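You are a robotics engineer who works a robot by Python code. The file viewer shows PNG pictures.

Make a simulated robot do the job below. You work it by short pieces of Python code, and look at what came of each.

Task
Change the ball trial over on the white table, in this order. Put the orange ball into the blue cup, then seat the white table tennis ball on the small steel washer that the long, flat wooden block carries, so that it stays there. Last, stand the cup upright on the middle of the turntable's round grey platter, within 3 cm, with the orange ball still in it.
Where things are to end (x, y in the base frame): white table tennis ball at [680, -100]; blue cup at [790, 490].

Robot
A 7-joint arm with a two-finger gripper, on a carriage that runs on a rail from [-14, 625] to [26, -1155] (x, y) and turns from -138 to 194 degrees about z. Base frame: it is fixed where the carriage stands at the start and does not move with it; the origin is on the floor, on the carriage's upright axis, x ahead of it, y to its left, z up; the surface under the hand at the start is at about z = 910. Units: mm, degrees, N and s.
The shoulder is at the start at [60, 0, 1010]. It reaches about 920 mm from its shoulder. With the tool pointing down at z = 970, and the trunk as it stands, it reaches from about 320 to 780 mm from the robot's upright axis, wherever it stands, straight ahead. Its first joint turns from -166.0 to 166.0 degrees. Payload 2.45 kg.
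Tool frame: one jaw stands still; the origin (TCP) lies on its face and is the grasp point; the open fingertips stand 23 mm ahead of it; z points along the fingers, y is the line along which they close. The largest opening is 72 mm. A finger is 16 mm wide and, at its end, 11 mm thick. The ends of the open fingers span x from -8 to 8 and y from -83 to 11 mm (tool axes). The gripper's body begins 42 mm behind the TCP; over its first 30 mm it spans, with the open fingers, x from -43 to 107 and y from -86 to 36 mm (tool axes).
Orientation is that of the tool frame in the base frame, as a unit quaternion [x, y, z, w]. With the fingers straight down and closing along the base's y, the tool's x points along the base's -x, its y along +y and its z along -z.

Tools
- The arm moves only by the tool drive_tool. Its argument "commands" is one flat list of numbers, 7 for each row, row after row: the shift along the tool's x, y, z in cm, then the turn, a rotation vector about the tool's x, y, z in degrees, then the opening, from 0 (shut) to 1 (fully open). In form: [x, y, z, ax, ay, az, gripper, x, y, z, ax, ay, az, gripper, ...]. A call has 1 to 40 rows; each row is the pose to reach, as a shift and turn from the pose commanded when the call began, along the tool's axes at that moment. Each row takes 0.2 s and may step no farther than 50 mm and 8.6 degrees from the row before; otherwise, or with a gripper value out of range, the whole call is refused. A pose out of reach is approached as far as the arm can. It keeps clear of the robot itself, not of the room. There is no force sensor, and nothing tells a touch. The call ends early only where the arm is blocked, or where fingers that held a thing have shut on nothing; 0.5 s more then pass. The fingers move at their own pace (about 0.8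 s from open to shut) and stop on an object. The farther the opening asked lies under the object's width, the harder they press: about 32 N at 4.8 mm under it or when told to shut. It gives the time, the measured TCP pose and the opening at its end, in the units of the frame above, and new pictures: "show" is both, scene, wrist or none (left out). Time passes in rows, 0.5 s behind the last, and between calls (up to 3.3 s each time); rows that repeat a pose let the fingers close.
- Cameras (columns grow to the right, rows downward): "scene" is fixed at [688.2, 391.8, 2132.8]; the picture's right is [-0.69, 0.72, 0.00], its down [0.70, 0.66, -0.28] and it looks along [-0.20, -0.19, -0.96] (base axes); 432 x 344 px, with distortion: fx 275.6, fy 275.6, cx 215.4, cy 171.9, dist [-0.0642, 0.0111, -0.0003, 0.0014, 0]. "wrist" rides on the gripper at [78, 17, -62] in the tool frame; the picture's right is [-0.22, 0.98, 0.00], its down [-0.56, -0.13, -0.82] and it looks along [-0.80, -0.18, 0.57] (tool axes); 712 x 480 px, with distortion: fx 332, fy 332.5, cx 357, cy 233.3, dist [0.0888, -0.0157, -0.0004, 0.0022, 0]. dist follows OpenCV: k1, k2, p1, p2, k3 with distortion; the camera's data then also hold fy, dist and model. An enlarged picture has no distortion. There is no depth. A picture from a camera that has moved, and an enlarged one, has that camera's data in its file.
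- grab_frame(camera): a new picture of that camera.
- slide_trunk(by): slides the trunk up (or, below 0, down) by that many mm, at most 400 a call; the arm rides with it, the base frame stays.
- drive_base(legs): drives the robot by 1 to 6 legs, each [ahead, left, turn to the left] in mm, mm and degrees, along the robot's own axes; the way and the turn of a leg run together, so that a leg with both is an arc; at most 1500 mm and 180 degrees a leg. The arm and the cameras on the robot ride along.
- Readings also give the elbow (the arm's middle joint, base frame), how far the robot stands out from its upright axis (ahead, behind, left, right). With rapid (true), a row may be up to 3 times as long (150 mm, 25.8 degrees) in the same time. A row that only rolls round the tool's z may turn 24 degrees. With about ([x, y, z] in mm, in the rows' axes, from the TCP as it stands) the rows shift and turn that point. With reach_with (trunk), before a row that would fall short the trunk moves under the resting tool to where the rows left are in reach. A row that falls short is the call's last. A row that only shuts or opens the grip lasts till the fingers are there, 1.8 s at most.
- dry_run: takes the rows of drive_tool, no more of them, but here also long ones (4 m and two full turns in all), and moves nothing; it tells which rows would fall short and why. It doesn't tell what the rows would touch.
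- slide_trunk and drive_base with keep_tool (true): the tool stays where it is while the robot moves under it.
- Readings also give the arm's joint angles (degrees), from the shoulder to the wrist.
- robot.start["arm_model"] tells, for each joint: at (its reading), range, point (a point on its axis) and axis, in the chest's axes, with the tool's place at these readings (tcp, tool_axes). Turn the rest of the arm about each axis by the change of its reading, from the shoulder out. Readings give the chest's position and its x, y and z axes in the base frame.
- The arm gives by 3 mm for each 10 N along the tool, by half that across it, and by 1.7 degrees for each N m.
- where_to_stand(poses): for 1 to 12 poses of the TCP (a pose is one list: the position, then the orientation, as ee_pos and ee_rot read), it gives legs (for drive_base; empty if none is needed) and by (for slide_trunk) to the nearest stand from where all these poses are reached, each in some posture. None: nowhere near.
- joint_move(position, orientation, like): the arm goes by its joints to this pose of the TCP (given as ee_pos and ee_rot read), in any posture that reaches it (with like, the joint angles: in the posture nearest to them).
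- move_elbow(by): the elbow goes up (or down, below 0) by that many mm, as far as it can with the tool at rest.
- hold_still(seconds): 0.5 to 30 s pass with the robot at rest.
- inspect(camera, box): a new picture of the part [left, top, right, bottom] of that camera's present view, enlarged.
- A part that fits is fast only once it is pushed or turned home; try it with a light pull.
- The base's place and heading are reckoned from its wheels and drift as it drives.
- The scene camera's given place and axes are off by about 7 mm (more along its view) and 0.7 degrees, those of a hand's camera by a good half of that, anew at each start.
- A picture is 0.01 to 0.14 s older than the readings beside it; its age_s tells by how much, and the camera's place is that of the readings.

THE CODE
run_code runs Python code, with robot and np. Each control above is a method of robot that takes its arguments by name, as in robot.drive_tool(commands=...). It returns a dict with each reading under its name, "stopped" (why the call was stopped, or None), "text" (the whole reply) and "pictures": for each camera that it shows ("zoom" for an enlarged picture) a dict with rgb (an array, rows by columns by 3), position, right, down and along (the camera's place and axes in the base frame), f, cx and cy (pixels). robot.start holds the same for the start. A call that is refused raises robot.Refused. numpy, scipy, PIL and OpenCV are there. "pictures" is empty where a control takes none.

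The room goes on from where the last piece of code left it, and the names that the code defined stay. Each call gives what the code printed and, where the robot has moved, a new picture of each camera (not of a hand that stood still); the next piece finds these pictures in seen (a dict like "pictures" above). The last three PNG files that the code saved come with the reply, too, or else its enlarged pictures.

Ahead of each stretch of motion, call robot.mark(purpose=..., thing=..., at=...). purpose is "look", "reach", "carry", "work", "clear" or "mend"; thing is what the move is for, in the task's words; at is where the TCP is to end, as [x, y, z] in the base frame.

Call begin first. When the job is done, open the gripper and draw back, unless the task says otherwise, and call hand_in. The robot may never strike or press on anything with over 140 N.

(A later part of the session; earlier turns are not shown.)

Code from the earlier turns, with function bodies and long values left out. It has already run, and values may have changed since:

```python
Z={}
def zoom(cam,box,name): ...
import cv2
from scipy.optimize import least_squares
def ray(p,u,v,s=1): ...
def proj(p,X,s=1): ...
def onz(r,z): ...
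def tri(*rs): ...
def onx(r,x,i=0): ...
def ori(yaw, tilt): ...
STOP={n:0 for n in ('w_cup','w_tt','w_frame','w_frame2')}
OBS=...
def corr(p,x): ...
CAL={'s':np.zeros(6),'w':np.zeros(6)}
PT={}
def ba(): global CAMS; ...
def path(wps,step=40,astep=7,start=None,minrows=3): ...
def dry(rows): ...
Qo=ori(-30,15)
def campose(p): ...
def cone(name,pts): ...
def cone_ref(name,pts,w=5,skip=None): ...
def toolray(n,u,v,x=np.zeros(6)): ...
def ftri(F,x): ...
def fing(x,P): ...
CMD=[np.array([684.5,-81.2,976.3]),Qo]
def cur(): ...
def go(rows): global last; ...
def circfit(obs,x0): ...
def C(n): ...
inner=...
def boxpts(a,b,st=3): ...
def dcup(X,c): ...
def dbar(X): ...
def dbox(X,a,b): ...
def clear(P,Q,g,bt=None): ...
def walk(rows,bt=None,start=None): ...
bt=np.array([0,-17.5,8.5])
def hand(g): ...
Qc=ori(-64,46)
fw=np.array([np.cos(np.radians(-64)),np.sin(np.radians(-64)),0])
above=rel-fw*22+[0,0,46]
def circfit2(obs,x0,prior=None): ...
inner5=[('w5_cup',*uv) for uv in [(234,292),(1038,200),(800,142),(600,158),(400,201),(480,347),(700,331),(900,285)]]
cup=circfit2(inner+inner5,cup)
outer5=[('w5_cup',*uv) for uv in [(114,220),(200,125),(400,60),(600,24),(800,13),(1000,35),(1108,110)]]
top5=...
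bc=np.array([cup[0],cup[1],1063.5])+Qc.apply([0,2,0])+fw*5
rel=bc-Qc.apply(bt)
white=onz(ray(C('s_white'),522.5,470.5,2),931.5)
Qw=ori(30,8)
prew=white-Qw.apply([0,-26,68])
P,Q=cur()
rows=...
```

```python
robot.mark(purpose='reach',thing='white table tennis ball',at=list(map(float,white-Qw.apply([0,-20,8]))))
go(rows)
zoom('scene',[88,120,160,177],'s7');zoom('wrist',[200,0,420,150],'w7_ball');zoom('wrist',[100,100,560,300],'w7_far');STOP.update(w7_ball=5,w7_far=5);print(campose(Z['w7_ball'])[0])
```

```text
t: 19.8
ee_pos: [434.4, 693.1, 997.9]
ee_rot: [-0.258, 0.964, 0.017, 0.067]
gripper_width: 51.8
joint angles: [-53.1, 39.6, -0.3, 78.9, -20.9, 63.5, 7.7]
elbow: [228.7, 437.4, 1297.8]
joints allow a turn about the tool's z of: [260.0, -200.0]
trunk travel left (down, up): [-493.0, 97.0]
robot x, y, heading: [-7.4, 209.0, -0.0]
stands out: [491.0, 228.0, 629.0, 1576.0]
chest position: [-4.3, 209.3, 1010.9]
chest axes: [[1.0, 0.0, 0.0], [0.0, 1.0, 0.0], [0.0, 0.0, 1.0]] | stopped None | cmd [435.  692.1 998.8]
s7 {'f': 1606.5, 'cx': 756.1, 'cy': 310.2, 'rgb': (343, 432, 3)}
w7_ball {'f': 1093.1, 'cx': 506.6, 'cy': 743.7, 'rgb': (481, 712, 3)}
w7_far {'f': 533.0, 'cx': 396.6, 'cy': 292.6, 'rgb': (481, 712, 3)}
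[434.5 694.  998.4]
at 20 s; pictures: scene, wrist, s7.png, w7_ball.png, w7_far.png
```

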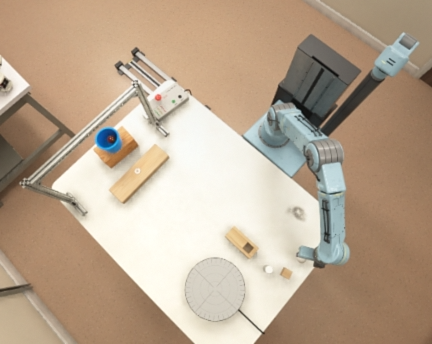

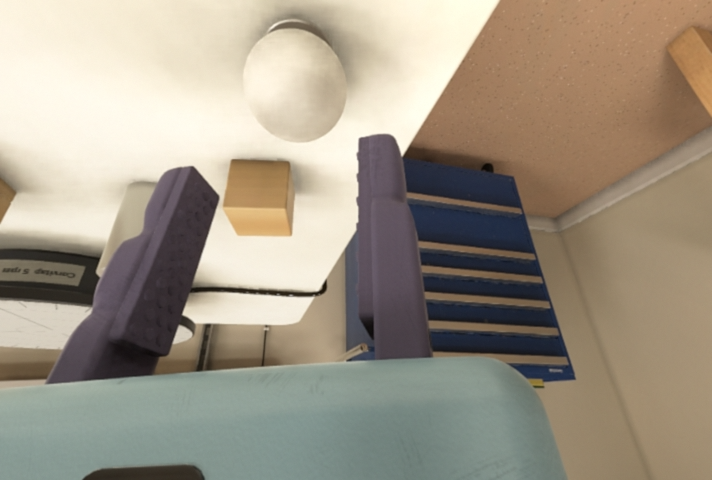

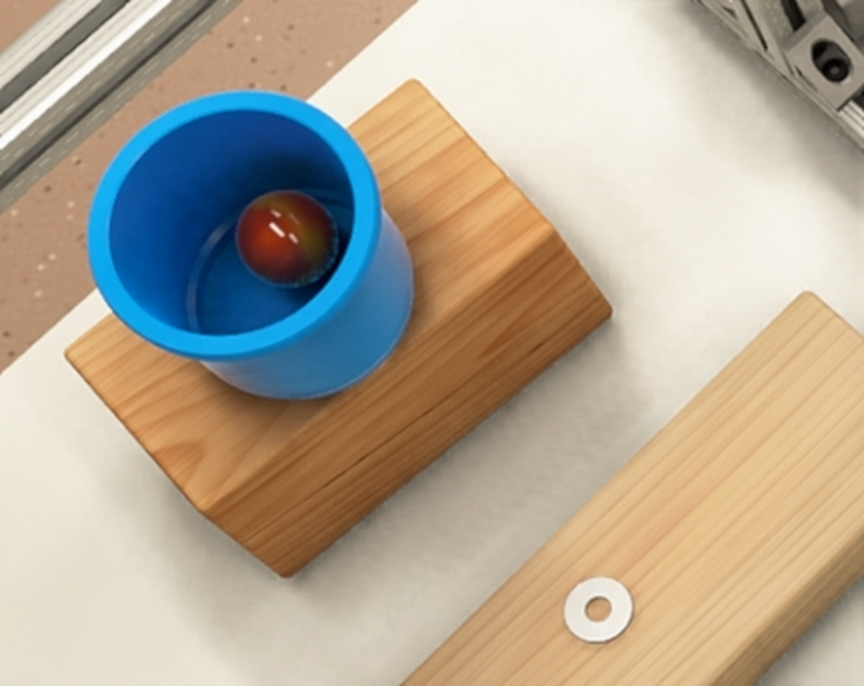

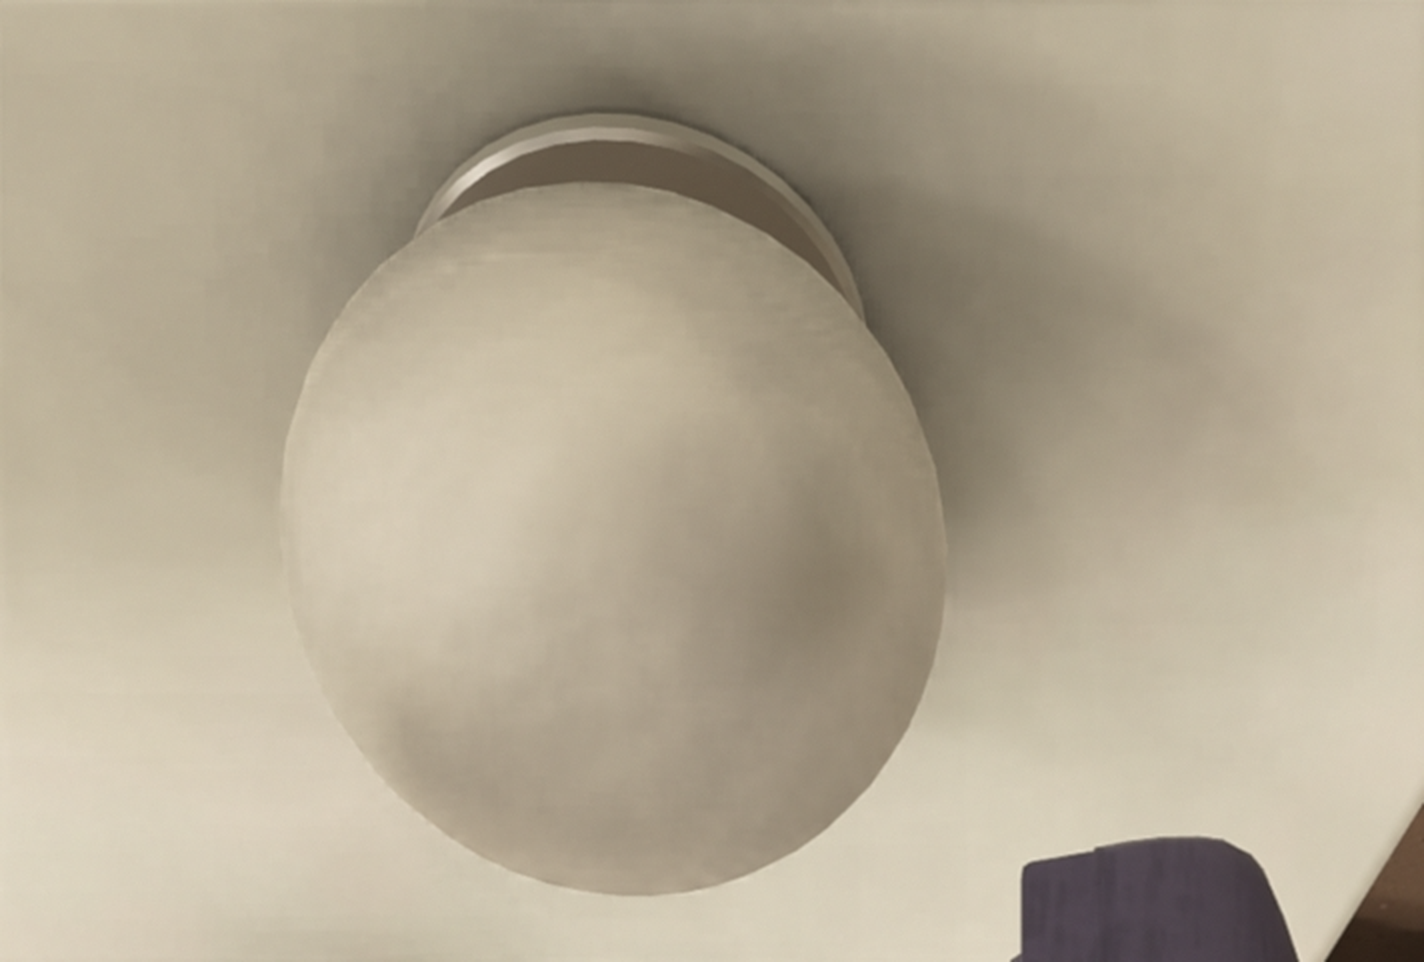

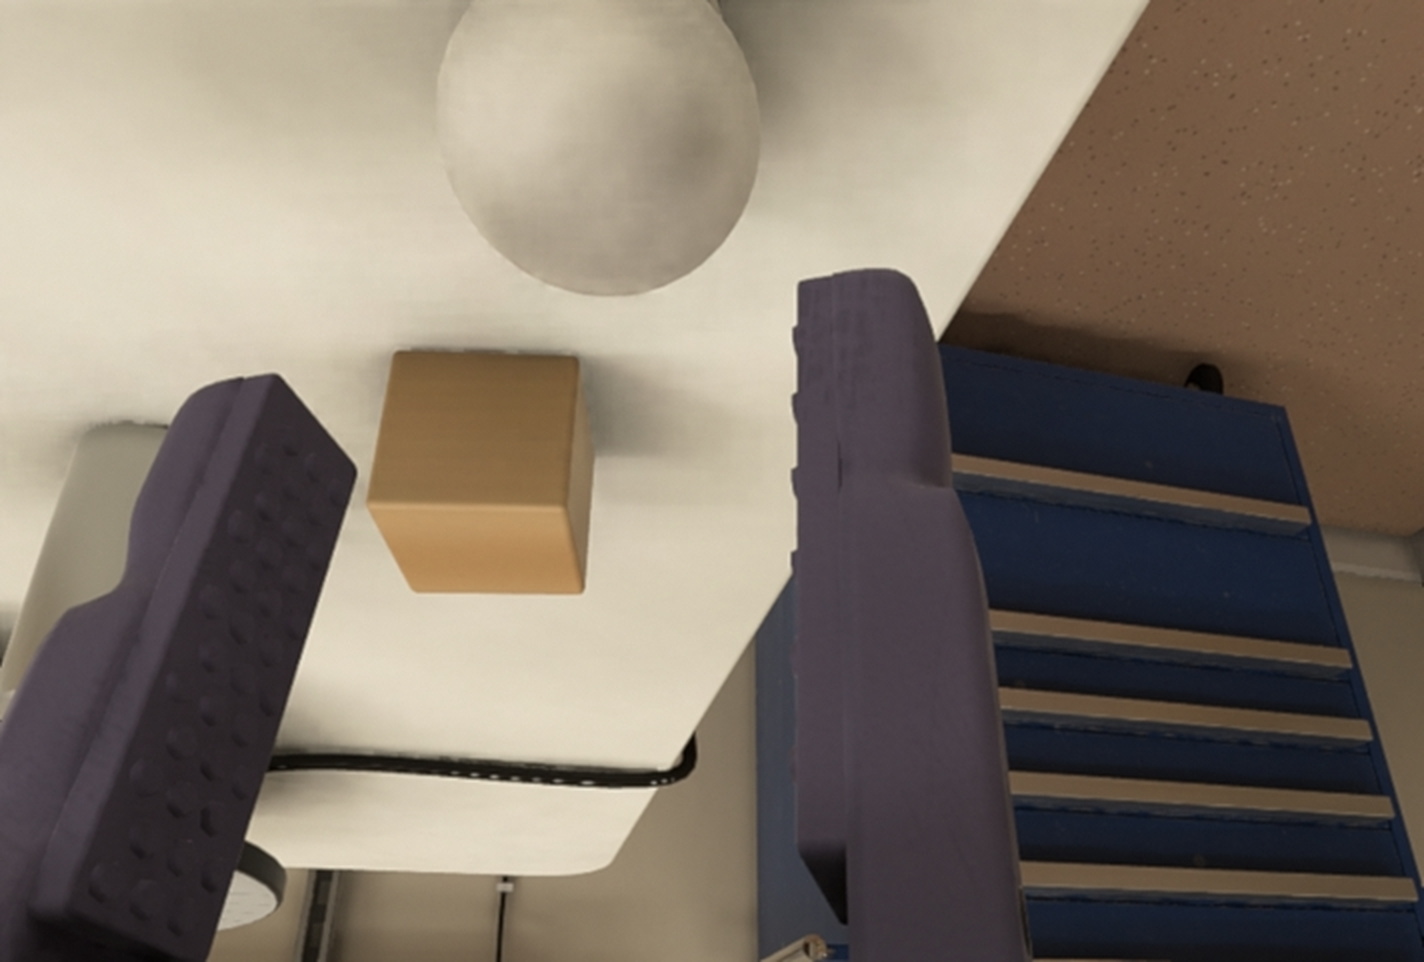

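```python
uv,sn=cone_ref('w7_ball',[(283,500),(947,570),(590,181),(650,896),(413,238),(866,325),(420,820)],3)
SW={'w7_ball':sn}
OBS['white']=[('w7_ball',*uv),('s_w2',414.5,315.5)]
OBS['cube1'].append(('w7_far',566,506));OBS['cube2'].append(('w7_far',584,593));OBS['cube3'].append(('w7_far',369,504))
OBS['washer']=[('s7',598,609),('s6',631.5,608.5)]
del OBS['washer']
ba()
print(2*sn*np.linalg.norm(PT['white']-CAMS['w7_ball']['position']))
o,d=toolray('w7_ball',*uv,CAL['w']); b=o+d*20/sn; P,Q=campose(Z['w7_ball']);print('ball in tool',b,P+Q.apply(b),CMD[0]+CMD[1].apply(b))
```

```text
w7_ball [621.5 559.1 135.2] inl 0.97 120
cost 11.437958253222485 {'s': array([ 0.17, -2.94,  4.22, -0.06,  0.12, -0.19]), 'w': array([-1.18,  0.41,  9.96, -0.33, -0.03, -0.13])} [0.54 1.29 1.13 0.13 0.11 0.11]
orange [677.4 -98.2 967.1] [1.2 1.1 1.7]
tall_tnr [ 589.8 -200.5  998.4] [1.4 1.6 2.1]
tall_tnl [ 585.3 -287.5  996.7] [1.4 2.  2.5]
tall_bnr [ 590.8 -202.   912.1] [1.5 1.8 2.7]
tall_tfr [ 753.2 -209.8  998.7] [1.6 1.6 1.9]
tall_bfr [ 753.9 -210.8  912.4] [1.7 1.8 2.2]
long_tnl [ 533.4 -136.6  945.8] [1.4 1.6 2.6]
knot [766.8 -96.6 948.5] [1.6 1.1 1.7]
pith [ 588.  -212.1  957.7] [1.9 2.2 2.7]
tt [791.  492.8 965.4] [2.2 0.9 1.9]
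tt1 [793.1 376.9 965.6] [2.1 0.9 1.8]
tt2 [675.5 490.2 965.4] [2.  0.8 1.9]
tt3 [788.5 608.1 965.7] [2.4 1.  1.9]
tt4 [906.5 495.7 965.6] [2.4 1.1 1.9]
box1 [551.  517.7 939.3] [2.1 0.8 2.2]
box2 [609.9 518.8 940.5] [2.2 0.8 2.1]
cyl [588.4 598.7 969.6] [2.2 0.9 2.1]
cube1 [527.5 680.6 944.6] [2.4 1.  2.1]
cube2 [559.7 688.1 945.4] [2.5 1.  2. ]
cube3 [534.8 647.2 944.8] [2.3 0.9 2.1]
bolt [ 460.6 -201.7  948.8] [1.2 2.  2.8]
white [457.3 676.  930.7] [2.2 0.9 2.4]
40.47535267595904
ball in tool [ -0.3 -26.3  67.1] [456.1 676.  932.1] [456.5 674.2 932.5]
at 20 s; pictures: none, as the robot has not moved
```

```python
white=np.array([456.3,675.6,931.8])
g=white-Qw.apply([0,-21.3,9])
go(path([(white-Qw.apply([0,-24.5,26]),Qw,54,22),(g,Qw,54,12)]))
zoom('wrist',[160,70,440,290],'w8_ball');STOP['w8_ball']=6
print(campose(Z['w8_ball'])[0])
```

```text
t: 21.3
ee_pos: [444.5, 693.4, 940.4]
ee_rot: [-0.258, 0.964, 0.017, 0.067]
gripper_width: 51.8
joint angles: [-52.2, 44.2, 0.0, 80.8, -18.9, 55.7, 9.9]
elbow: [244.9, 453.4, 1274.4]
joints allow a turn about the tool's z of: [260.0, -200.0]
trunk travel left (down, up): [-493.0, 97.0]
robot x, y, heading: [-7.4, 209.0, -0.0]
stands out: [502.0, 228.0, 629.0, 1576.0]
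chest position: [-4.3, 209.4, 1010.9]
chest axes: [[1.0, 0.0, -0.0001], [0.0, 1.0, 0.0], [0.0001, 0.0, 1.0]] | stopped None | cmd [444.6 693.4 940.7]
w8_ball {'f': 739.7, 'cx': 478.2, 'cy': 355.4, 'rgb': (481, 712, 3)}
[444.7 694.6 939. ]
at 21 s; pictures: scene, wrist, w8_ball.png
```

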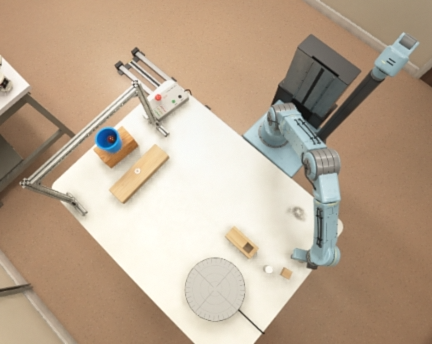

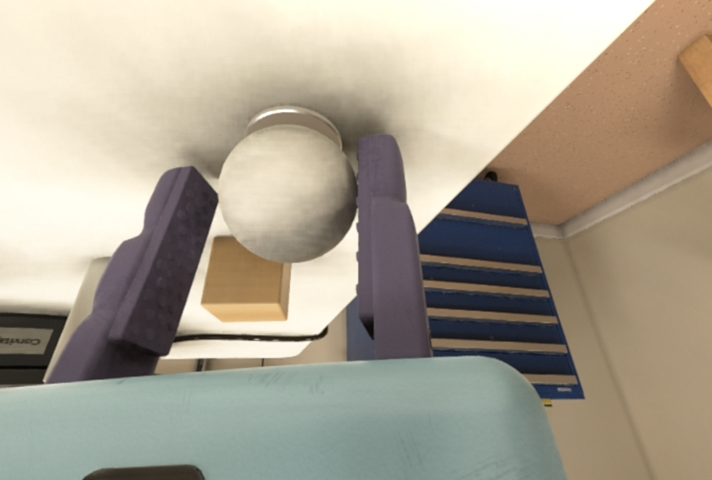

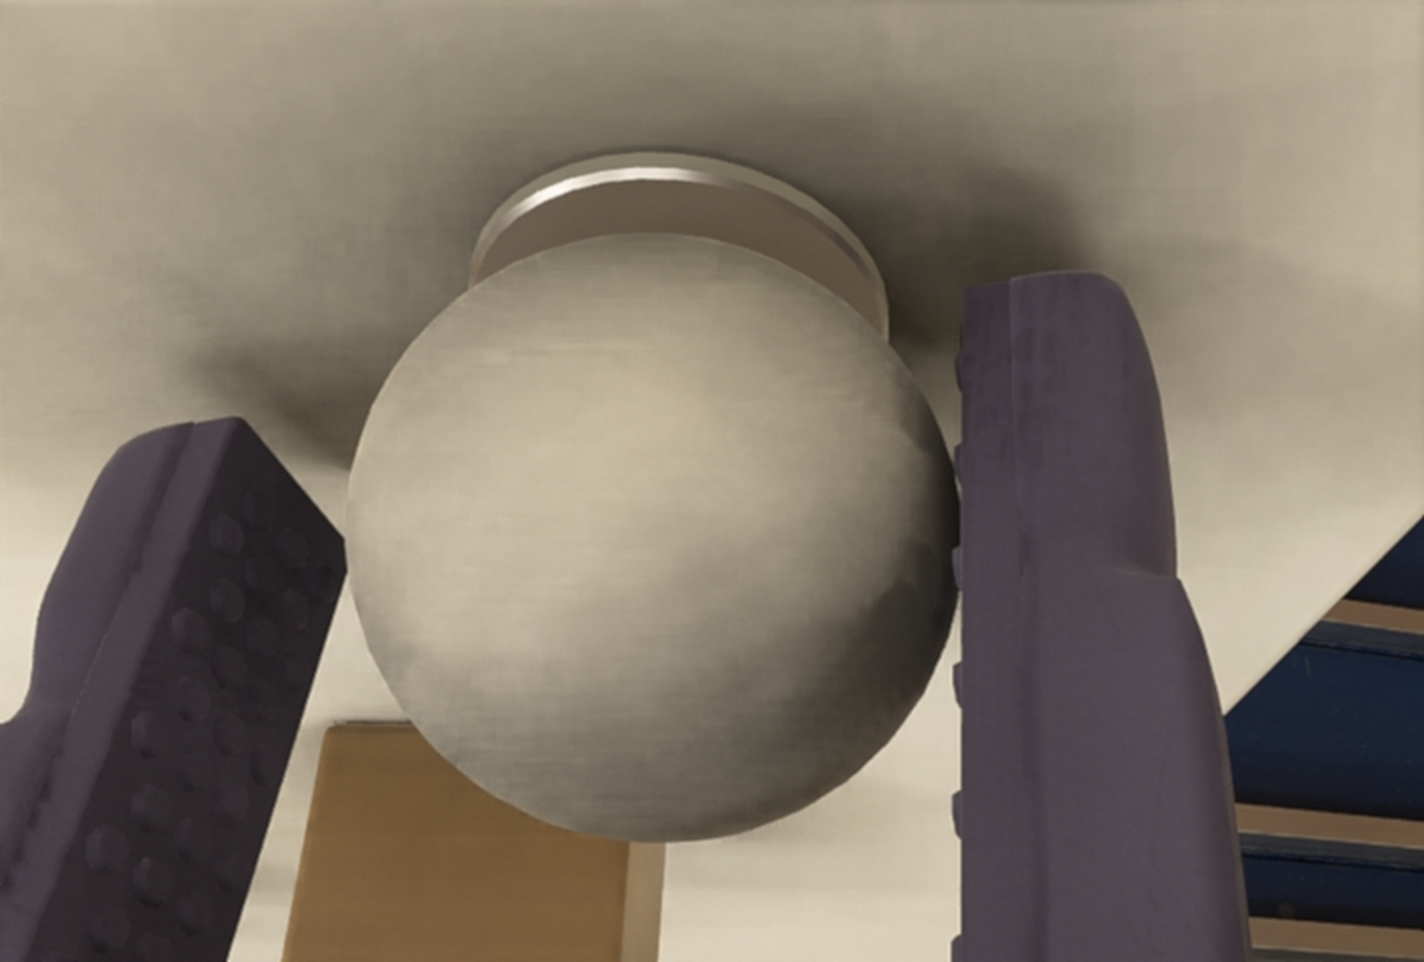

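```python
uv,sn=cone_ref('w8_ball',[(346,530),(650,232),(665,843),(470,288),(888,343),(890,742)],3,skip=lambda u,v:u>945)
o,d=toolray('w8_ball',*uv,CAL['w']); print(o+d*20/sn)
go([[0,0,0,0,0,0,37.6/72]])
zoom('wrist',[160,70,440,290],'w9_ball')
uv,sn=cone_ref('w9_ball',[(352,530),(656,232),(671,843),(476,288),(894,343),(896,742)],6,skip=lambda u,v:u>945)
o,d=toolray('w9_ball',*uv,CAL['w']); bw=o+d*20/sn; print(bw)
```

```text
w8_ball [665.8 544.3 197. ] inl 0.97 106
[  1.3 -21.1   9.2]
t: 21.9
ee_pos: [444.4, 693.4, 940.5]
ee_rot: [-0.258, 0.964, 0.017, 0.067]
gripper_width: 39.1
joint angles: [-52.2, 44.2, 0.0, 80.8, -18.9, 55.7, 9.9]
elbow: [244.9, 453.4, 1274.4]
joints allow a turn about the tool's z of: [260.0, -200.0]
trunk travel left (down, up): [-493.0, 97.0]
robot x, y, heading: [-7.4, 209.0, -0.0]
stands out: [502.0, 228.0, 629.0, 1576.0]
chest position: [-4.3, 209.4, 1010.9]
chest axes: [[1.0, 0.0, 0.0], [0.0, 1.0, 0.0], [0.0, 0.0, 1.0]] | stopped None | cmd [444.6 693.4 940.7]
w9_ball {'f': 739.7, 'cx': 478.2, 'cy': 355.4, 'rgb': (481, 712, 3)}
w9_ball [684.2 550.3 198.8] inl 0.9 104
[  1.2 -19.8   8.5]
at 22 s; pictures: scene, wrist, w9_ball.png
```

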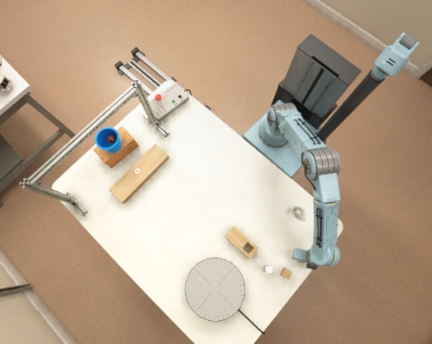

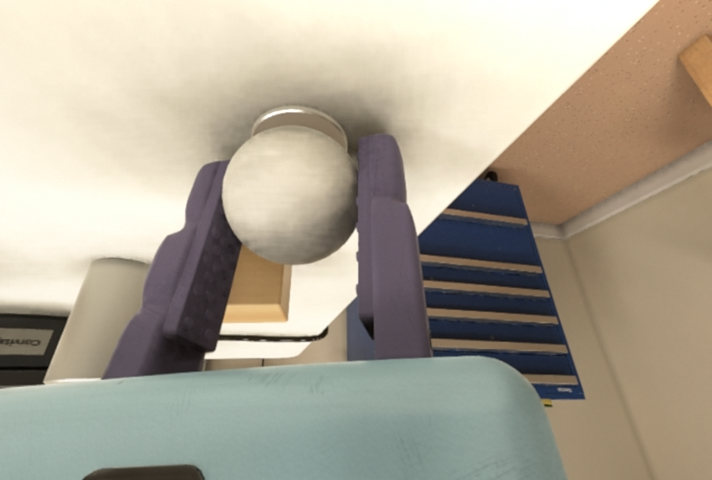

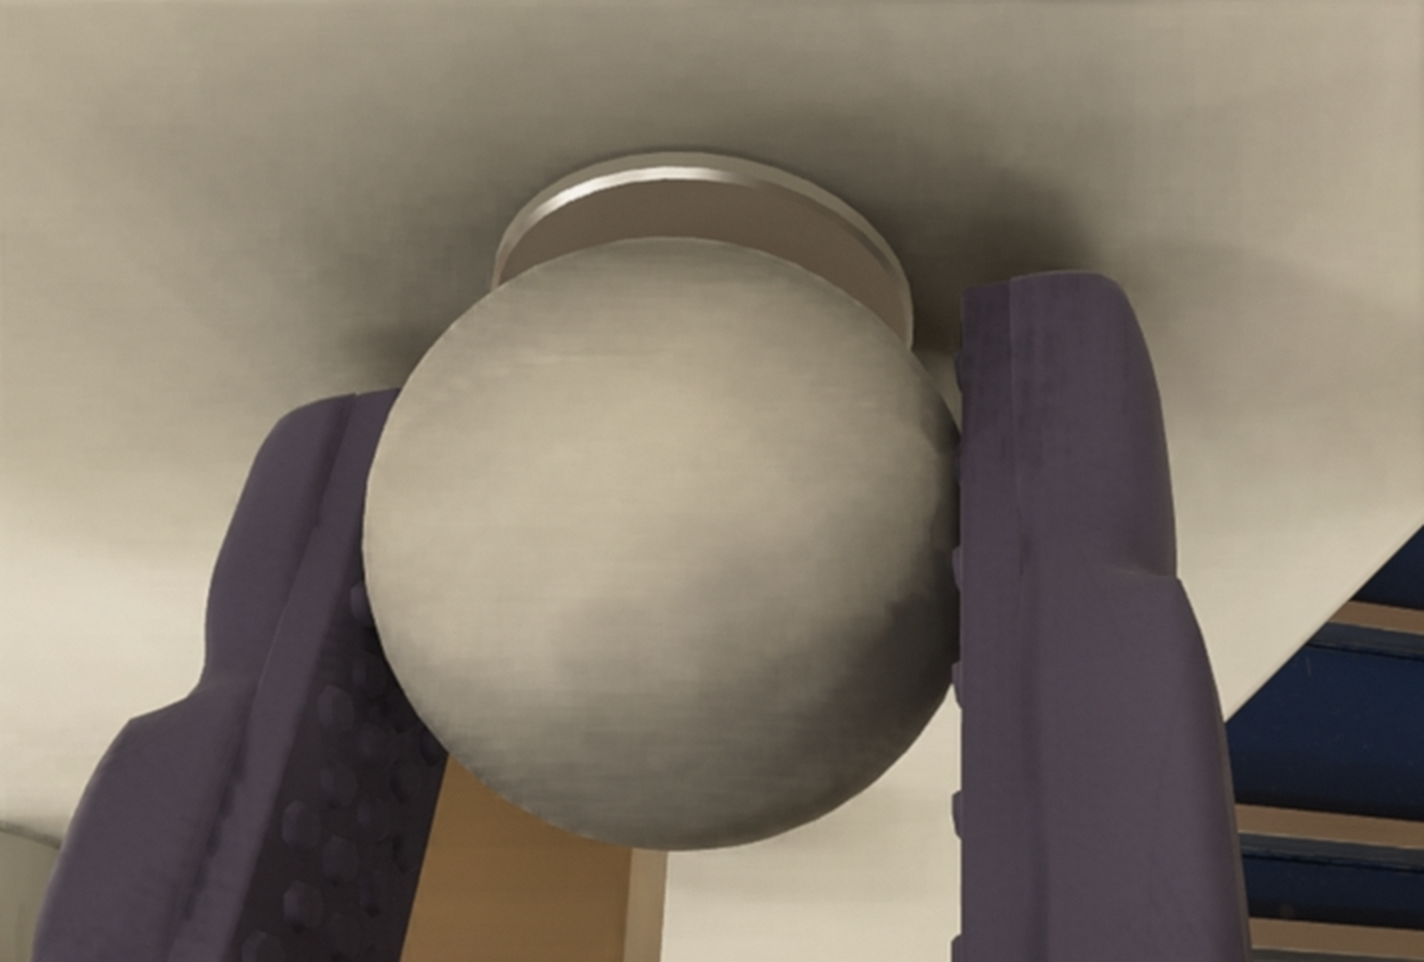

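```python
seat=np.array([676.8,-97.3,970.0]); G=37.6
place=seat-Qo.apply(bw); P,Q=cur()
rows=path([(P+[0,0,40],Qw,G,25),(P+[15,-60,92],ori(25,9),G,42),([580,280,1045],ori(-3,12),G,46),(place+[-10,45,58],ori(-27,15),G,46),(place+[0,0,20],Qo,G,26)])
robot.mark(purpose='carry',thing='white table tennis ball',at=list(map(float,place)))
go(rows)
zoom('wrist',[160,40,440,280],'w10_ball');STOP['w10_ball']=7;print(campose(Z['w10_ball'])[0])
zoom('wrist',[240,55,360,140],'w10_washer');STOP['w10_washer']=7
```

```text
t: 27.4
ee_pos: [685.2, -81.3, 999.4]
ee_rot: [0.255, 0.958, -0.036, 0.123]
gripper_width: 39.1
joint angles: [16.4, 49.2, -16.9, 61.9, -4.1, 65.5, -20.3]
elbow: [369.7, 105.7, 1246.3]
joints allow a turn about the tool's z of: [240.0, -170.0]
trunk travel left (down, up): [-493.0, 97.0]
robot x, y, heading: [-7.3, 209.0, -0.0]
stands out: [722.0, 228.0, 629.0, 1576.0]
chest position: [-3.3, 208.8, 1011.3]
chest axes: [[1.0, 0.0, 0.0001], [0.0, 1.0, 0.0], [-0.0001, 0.0, 1.0]] | stopped None | cmd [685.8 -79.7 998.5]
w10_ball {'f': 682.2, 'cx': 468.7, 'cy': 385.4, 'rgb': (481, 712, 3)}
[685.9 -81.  998.4]
w10_washer {'f': 1942.9, 'cx': 684.9, 'cy': 1017.5, 'rgb': (481, 712, 3)}
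at 27 s; pictures: scene, wrist, w10_ball.png, w10_washer.png
```

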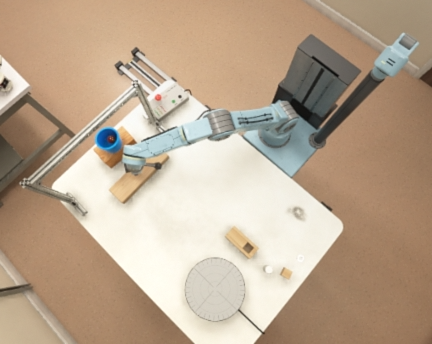

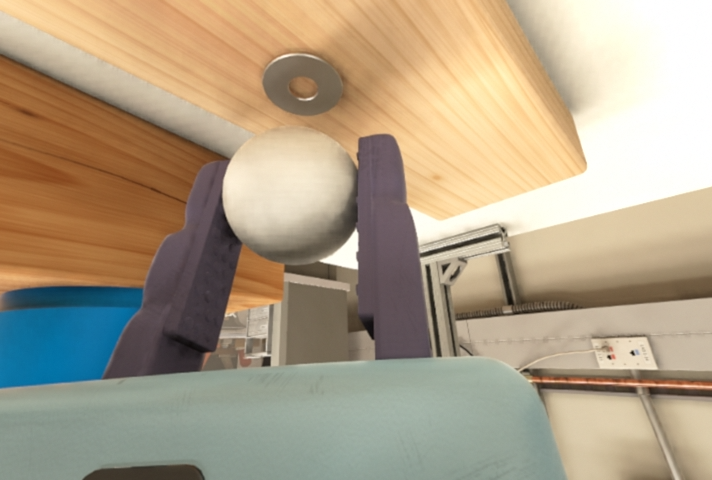

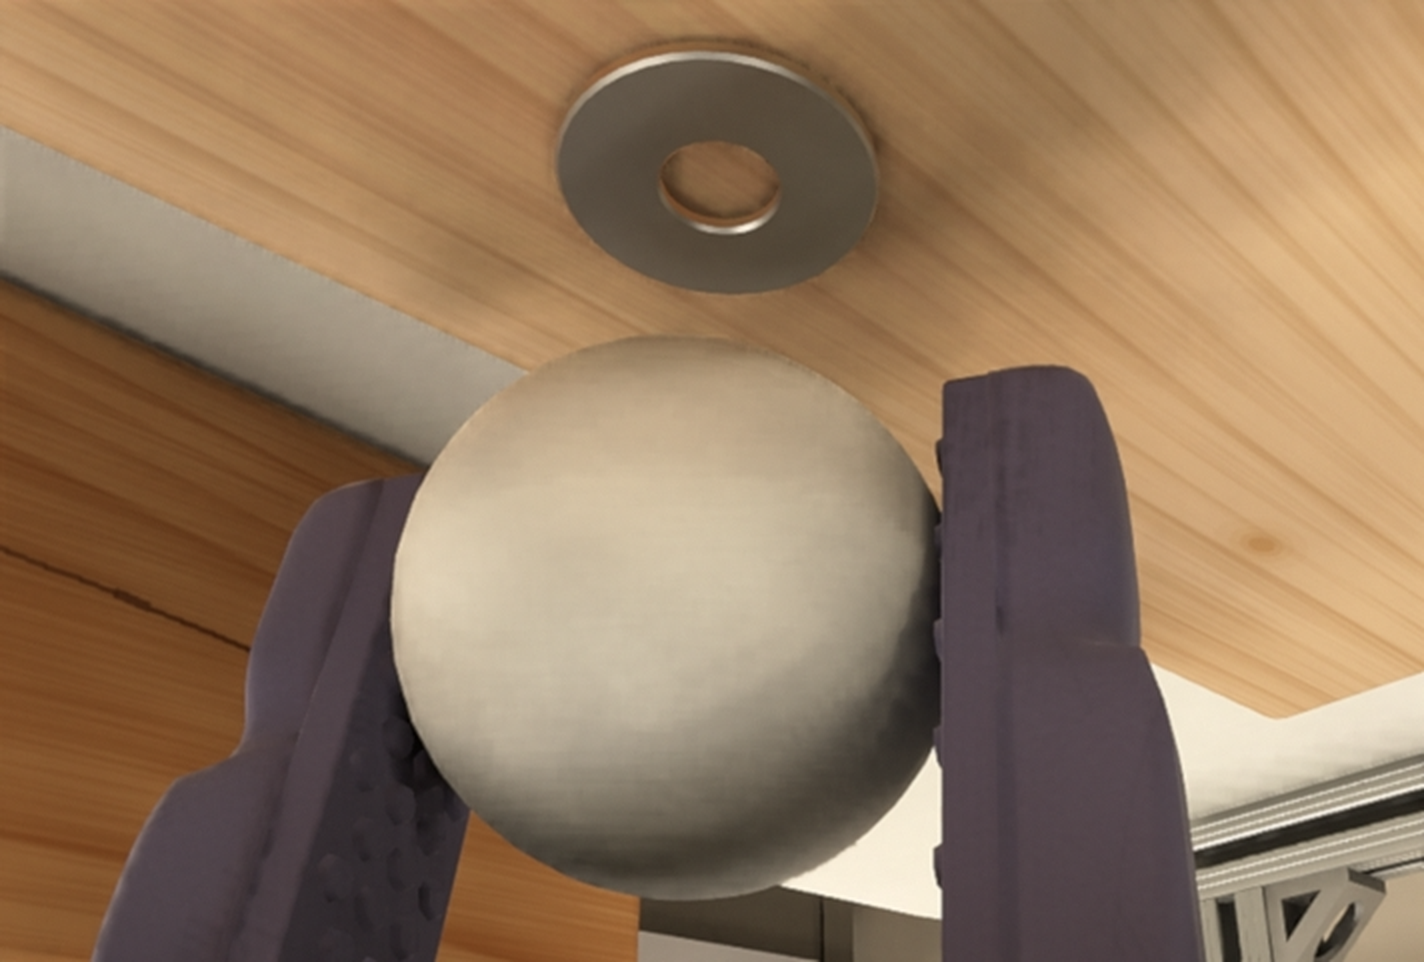

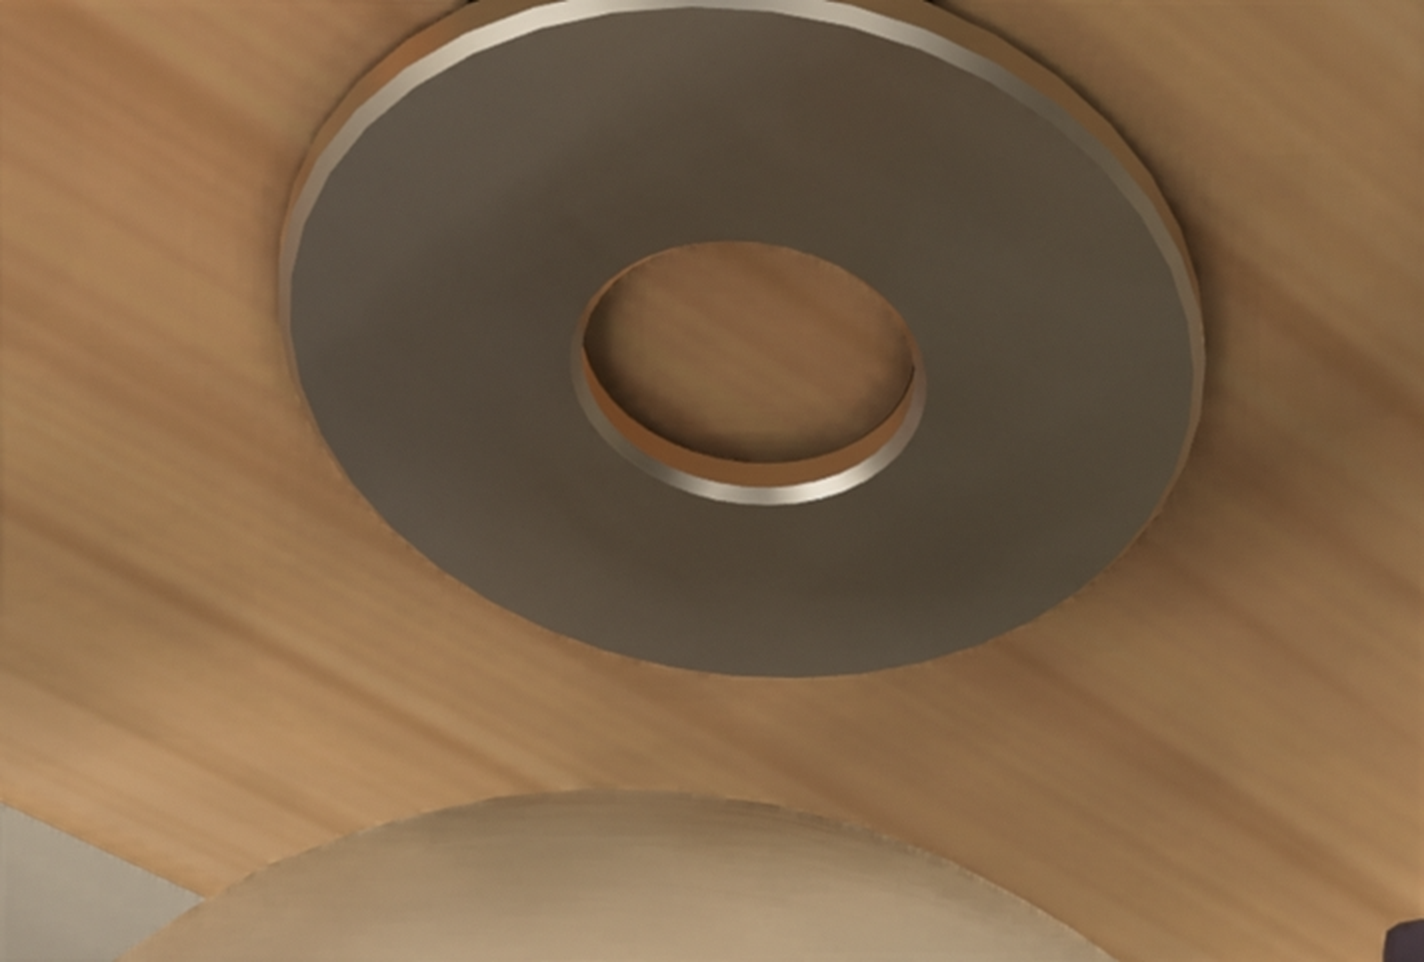

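```python
def cw(n): return corr(Z[n],CAL['w'])
def ballc(n,pts,r,w=3,skip=None):
    uv,sn=cone_ref(n,pts,w,skip); o,d=ray(cw(n),*uv,2); return o+d*r/sn
b8=ballc('w8_ball',[(346,530),(650,232),(665,843),(470,288),(888,343),(890,742)],20,skip=lambda u,v:u>945)
print('w8 r',[np.linalg.norm(onz(ray(cw('w8_ball'),*uv,2),b8[2]-19.3)[:2]-b8[:2]).round(2) for uv in [(650,181),(475,283),(883,325)]])
b4=ballc('w4_ball',[(434,535),(700,269),(710,810),(897,350),(530,328),(930,690)],17.7,skip=lambda u,v:u>945)
print('w4 r',[np.linalg.norm(onz(ray(cw('w4_ball'),*uv,2),b4[2]-16.9)[:2]-b4[:2]).round(2) for uv in [(700,212),(529,305),(895,325)]])
b10=ballc('w10_ball',[(391,610),(680,336),(690,900),(525,372),(900,790),(470,808)],20,skip=lambda u,v:u>925)
outer=[(290,300),(700,8),(1193,380),(790,677),(420,86),(1000,92),(450,578),(1070,597)]
inn=[(571,350),(927,388),(740,241),(770,505)]
def cfit(X):
    A=np.c_[2*X[:,:2],np.ones(len(X))]; c=np.linalg.lstsq(A,(X[:,:2]**2).sum(1),rcond=None)[0]; return c[:2],np.sqrt(c[2]+c[:2]@c[:2])
for z in (947,949,951,953):
    c1,r1=cfit(np.array([onz(ray(cw('w10_washer'),*uv,2),z) for uv in outer])); c2,r2=cfit(np.array([onz(ray(cw('w10_washer'),*uv,2),z) for uv in inn]))
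    print(z,c1,r1.round(2),c2,r2.round(2))
print('ball',b10,'orange was',b4)
for n,uv in [('w10_ball',(1263,543)),('w4_ball',(1338,632)),('w3_far',(446,389))]: print(onz(ray(cw(n),*uv,2),948.5))
```

```text
w8_ball [665.8 544.3 197. ] inl 0.97 106
w8 r [np.float64(13.46), np.float64(14.56), np.float64(14.67)]
w4_ball [713.7 544.6 176.3] inl 0.74 101
w4 r [np.float64(12.64), np.float64(12.72), np.float64(12.71)]
w10_ball [687.3 623.1 198.8] inl 0.94 101
947 [ 680.6 -100. ] 13.38 [680.6 -99.9] 5.32
949 [679.3 -98.3] 13.08 [679.3 -98.2] 5.2
951 [677.9 -96.6] 12.78 [677.9 -96.6] 5.08
953 [676.6 -95. ] 12.47 [676.6 -94.9] 4.96
ball [677.  -98.7 990. ] orange was [676.7 -96.9 967.4]
[768.2 -96.8 948.5]
[766.  -95.9 948.5]
[768.3 -97.7 948.5]
at 27 s; pictures: none, as the robot has not moved
```

```python
P,Q=cur()
go(path([(P+[0.5,1.9,-11],Qo,G,8),(P+[0.6,2.1,-18.5],Qo,G,6)]))
zoom('wrist',[200,80,390,280],'w11');STOP['w11']=8;print(campose(Z['w11'])[0]);zoom('wrist',[235,90,365,170],'w11w')
```

```text
t: 28.7
ee_pos: [685.2, -78.7, 980.6]
ee_rot: [0.254, 0.959, -0.036, 0.123]
gripper_width: 39.1
joint angles: [16.1, 50.1, -16.6, 63.4, -3.1, 62.7, -19.3]
elbow: [374.0, 105.3, 1240.5]
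joints allow a turn about the tool's z of: [240.0, -180.0]
trunk travel left (down, up): [-493.0, 97.0]
robot x, y, heading: [-7.4, 209.0, -0.0]
stands out: [724.0, 228.0, 629.0, 1576.0]
chest position: [-3.2, 208.8, 1011.3]
chest axes: [[1.0, 0.0, 0.0], [0.0, 1.0, 0.0], [0.0, 0.0, 1.0]] | stopped None | cmd [686.4 -77.6 980. ]
w11 {'f': 812.1, 'cx': 504.5, 'cy': 367.2, 'rgb': (481, 712, 3)}
[686.  -78.1 979.9]
w11w {'f': 1839.9, 'cx': 667.8, 'cy': 803.5, 'rgb': (481, 712, 3)}
at 29 s; pictures: scene, wrist, w11.png, w11w.png
```

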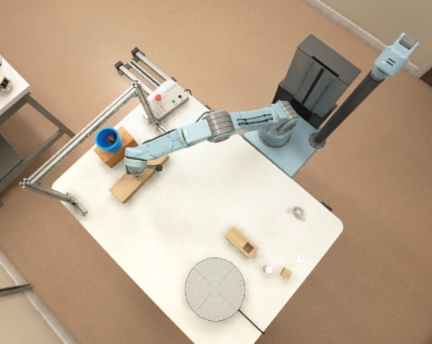

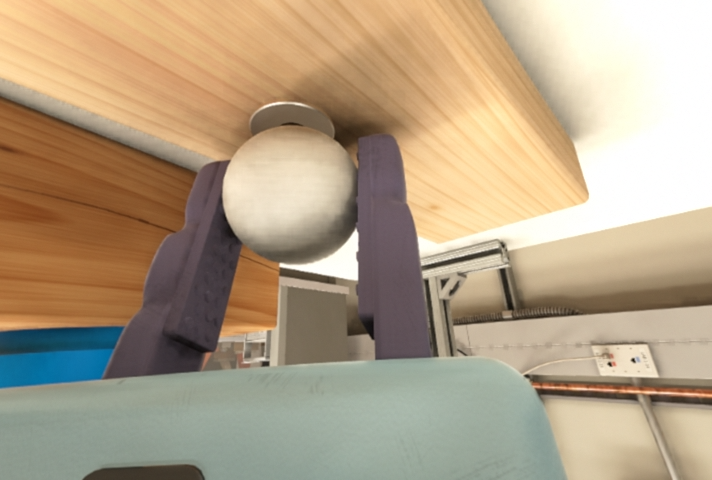

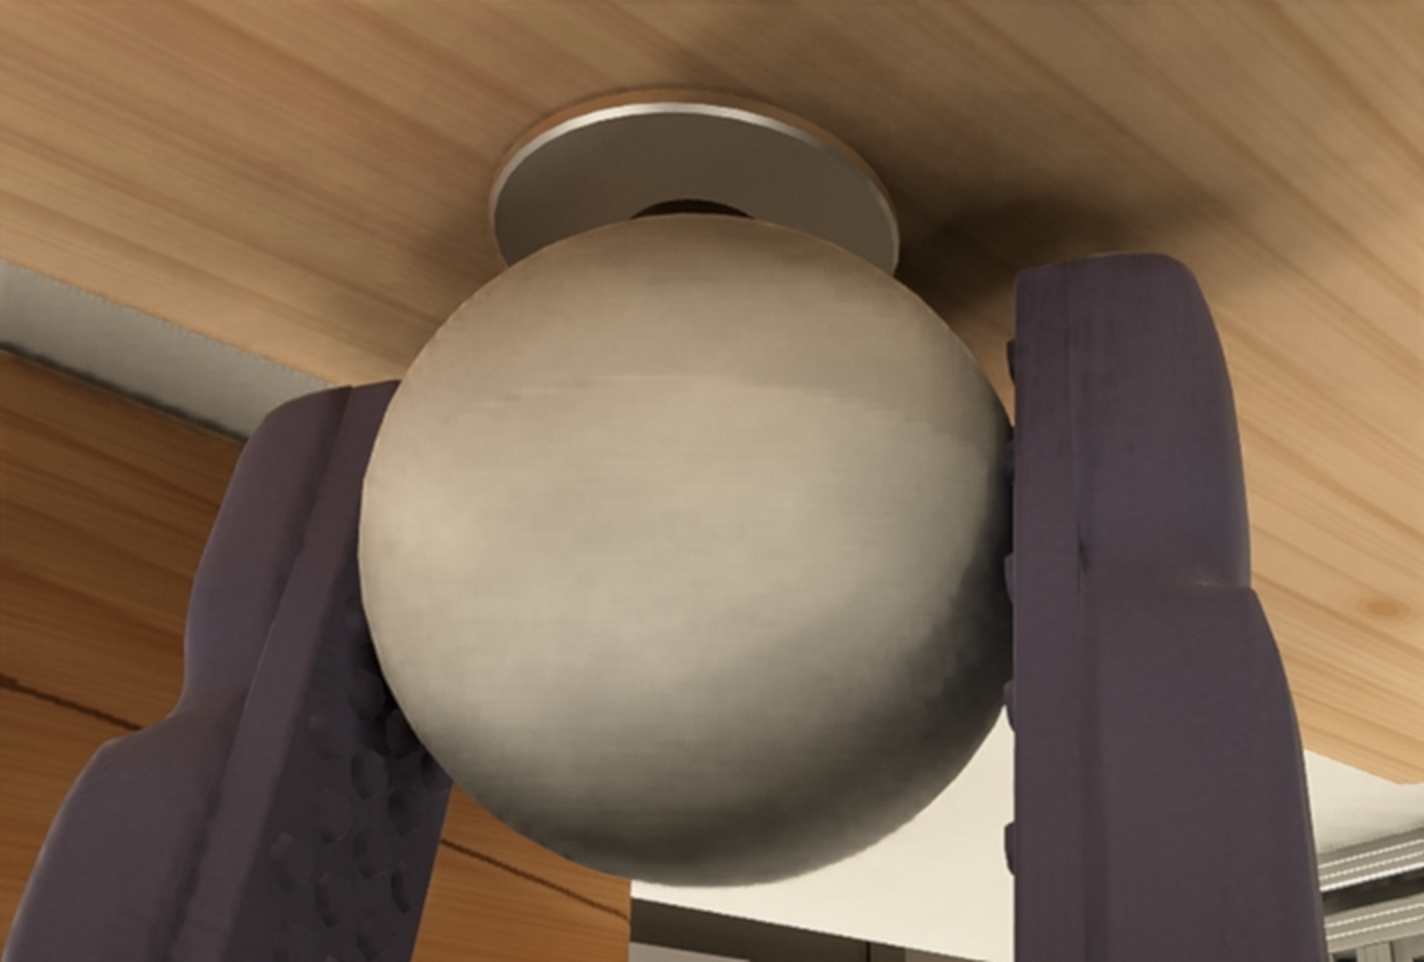

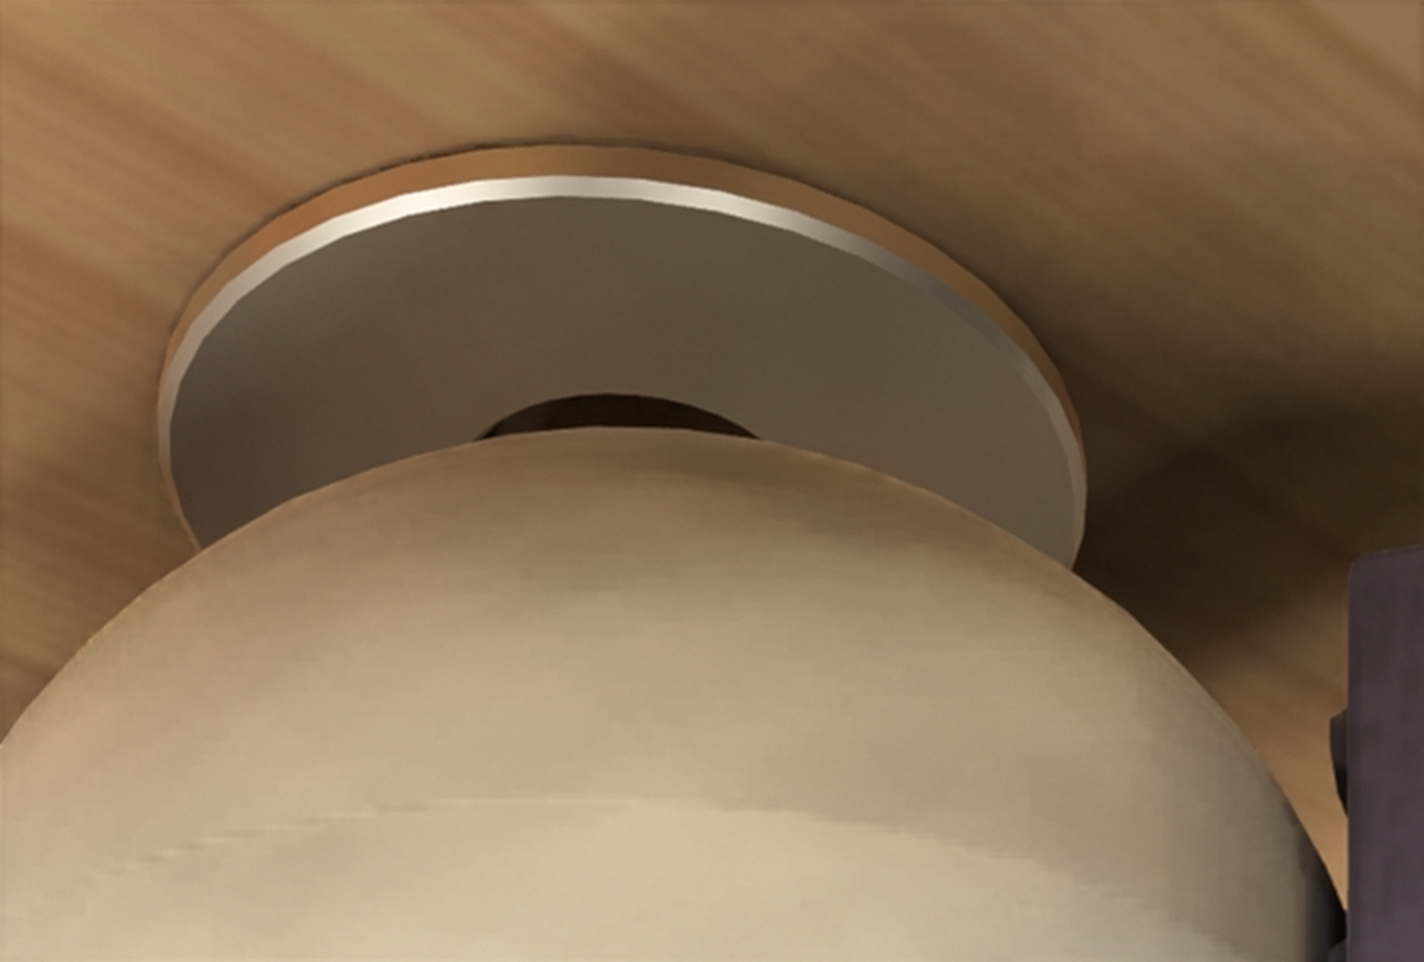

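```python
b11=ballc('w11',[(358,545),(695,212),(705,887),(508,265),(895,277),(450,778)],20,skip=lambda u,v:u>1000)
o11=[(171,440),(240,296),(400,220),(580,197),(780,232),(950,325),(1073,500)]
for z in (947,949,950,951,953):
    c1,r1=cfit(np.array([onz(ray(cw('w11w'),*uv,2),z) for uv in o11])); print(z,c1,r1.round(2),np.linalg.norm(onz(ray(cw('w11w'),610,394,2),z)[:2]-c1).round(2),'delta',np.r_[c1,z+19.35]-b11)
print(b11)
o4=[(529,305),(560,256),(620,224),(700,212),(780,224),(850,258),(895,325)]
for z in (948,949,950,951):
    c1,r1=cfit(np.array([onz(ray(cw('w4_ball'),*uv,2),z) for uv in o4])); print(z,c1,r1.round(2),np.r_[c1,z+16.95]-b4)
```

```text
w11 [711.5 558.  198.9] inl 1.0 100
947 [677.8 -98.9] 13.13 5.27 delta [ 0.7 -3.2 -5.2]
949 [676.1 -96.8] 12.75 5.11 delta [-0.9 -1.1 -3.2]
950 [675.3 -95.7] 12.57 5.04 delta [-1.7  0.  -2.2]
951 [674.5 -94.6] 12.38 4.96 delta [-2.5  1.1 -1.2]
953 [672.9 -92.5] 12.0 4.81 delta [-4.1  3.3  0.8]
[677.  -95.7 971.6]
948 [679.1 -99.9] 13.21 [ 2.4 -3.  -2.5]
949 [678.2 -98.8] 13.0 [ 1.5 -1.8 -1.5]
950 [677.2 -97.6] 12.8 [ 0.6 -0.7 -0.5]
951 [676.3 -96.5] 12.59 [-0.3  0.4  0.5]
at 29 s; pictures: none, as the robot has not moved
```

```python
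P,Q=cur()
go(path([(P+[-1.0,-0.6,-2.7],Qo,G,4)],minrows=2))
zoom('wrist',[200,80,390,280],'w12');print(campose(Z['w12'])[0]);zoom('wrist',[235,90,365,170],'w12w')
```

```text
t: 29.8
ee_pos: [684.0, -79.0, 978.5]
ee_rot: [0.255, 0.959, -0.036, 0.122]
gripper_width: 39.1
joint angles: [16.2, 50.1, -16.5, 63.9, -2.9, 62.1, -19.3]
elbow: [374.8, 104.0, 1240.0]
joints allow a turn about the tool's z of: [240.0, -180.0]
trunk travel left (down, up): [-493.0, 97.0]
robot x, y, heading: [-7.4, 209.0, -0.0]
stands out: [722.0, 228.0, 629.0, 1576.0]
chest position: [-3.3, 208.8, 1011.3]
chest axes: [[1.0, 0.0, 0.0], [0.0, 1.0, 0.0], [0.0, 0.0, 1.0]] | stopped None | cmd [685.4 -78.2 977.3]
w12 {'f': 812.1, 'cx': 504.5, 'cy': 367.2, 'rgb': (481, 712, 3)}
[684.  -80.5 978. ]
w12w {'f': 1839.9, 'cx': 667.8, 'cy': 803.5, 'rgb': (481, 712, 3)}
at 30 s; pictures: scene, wrist, w12.png, w12w.png
```

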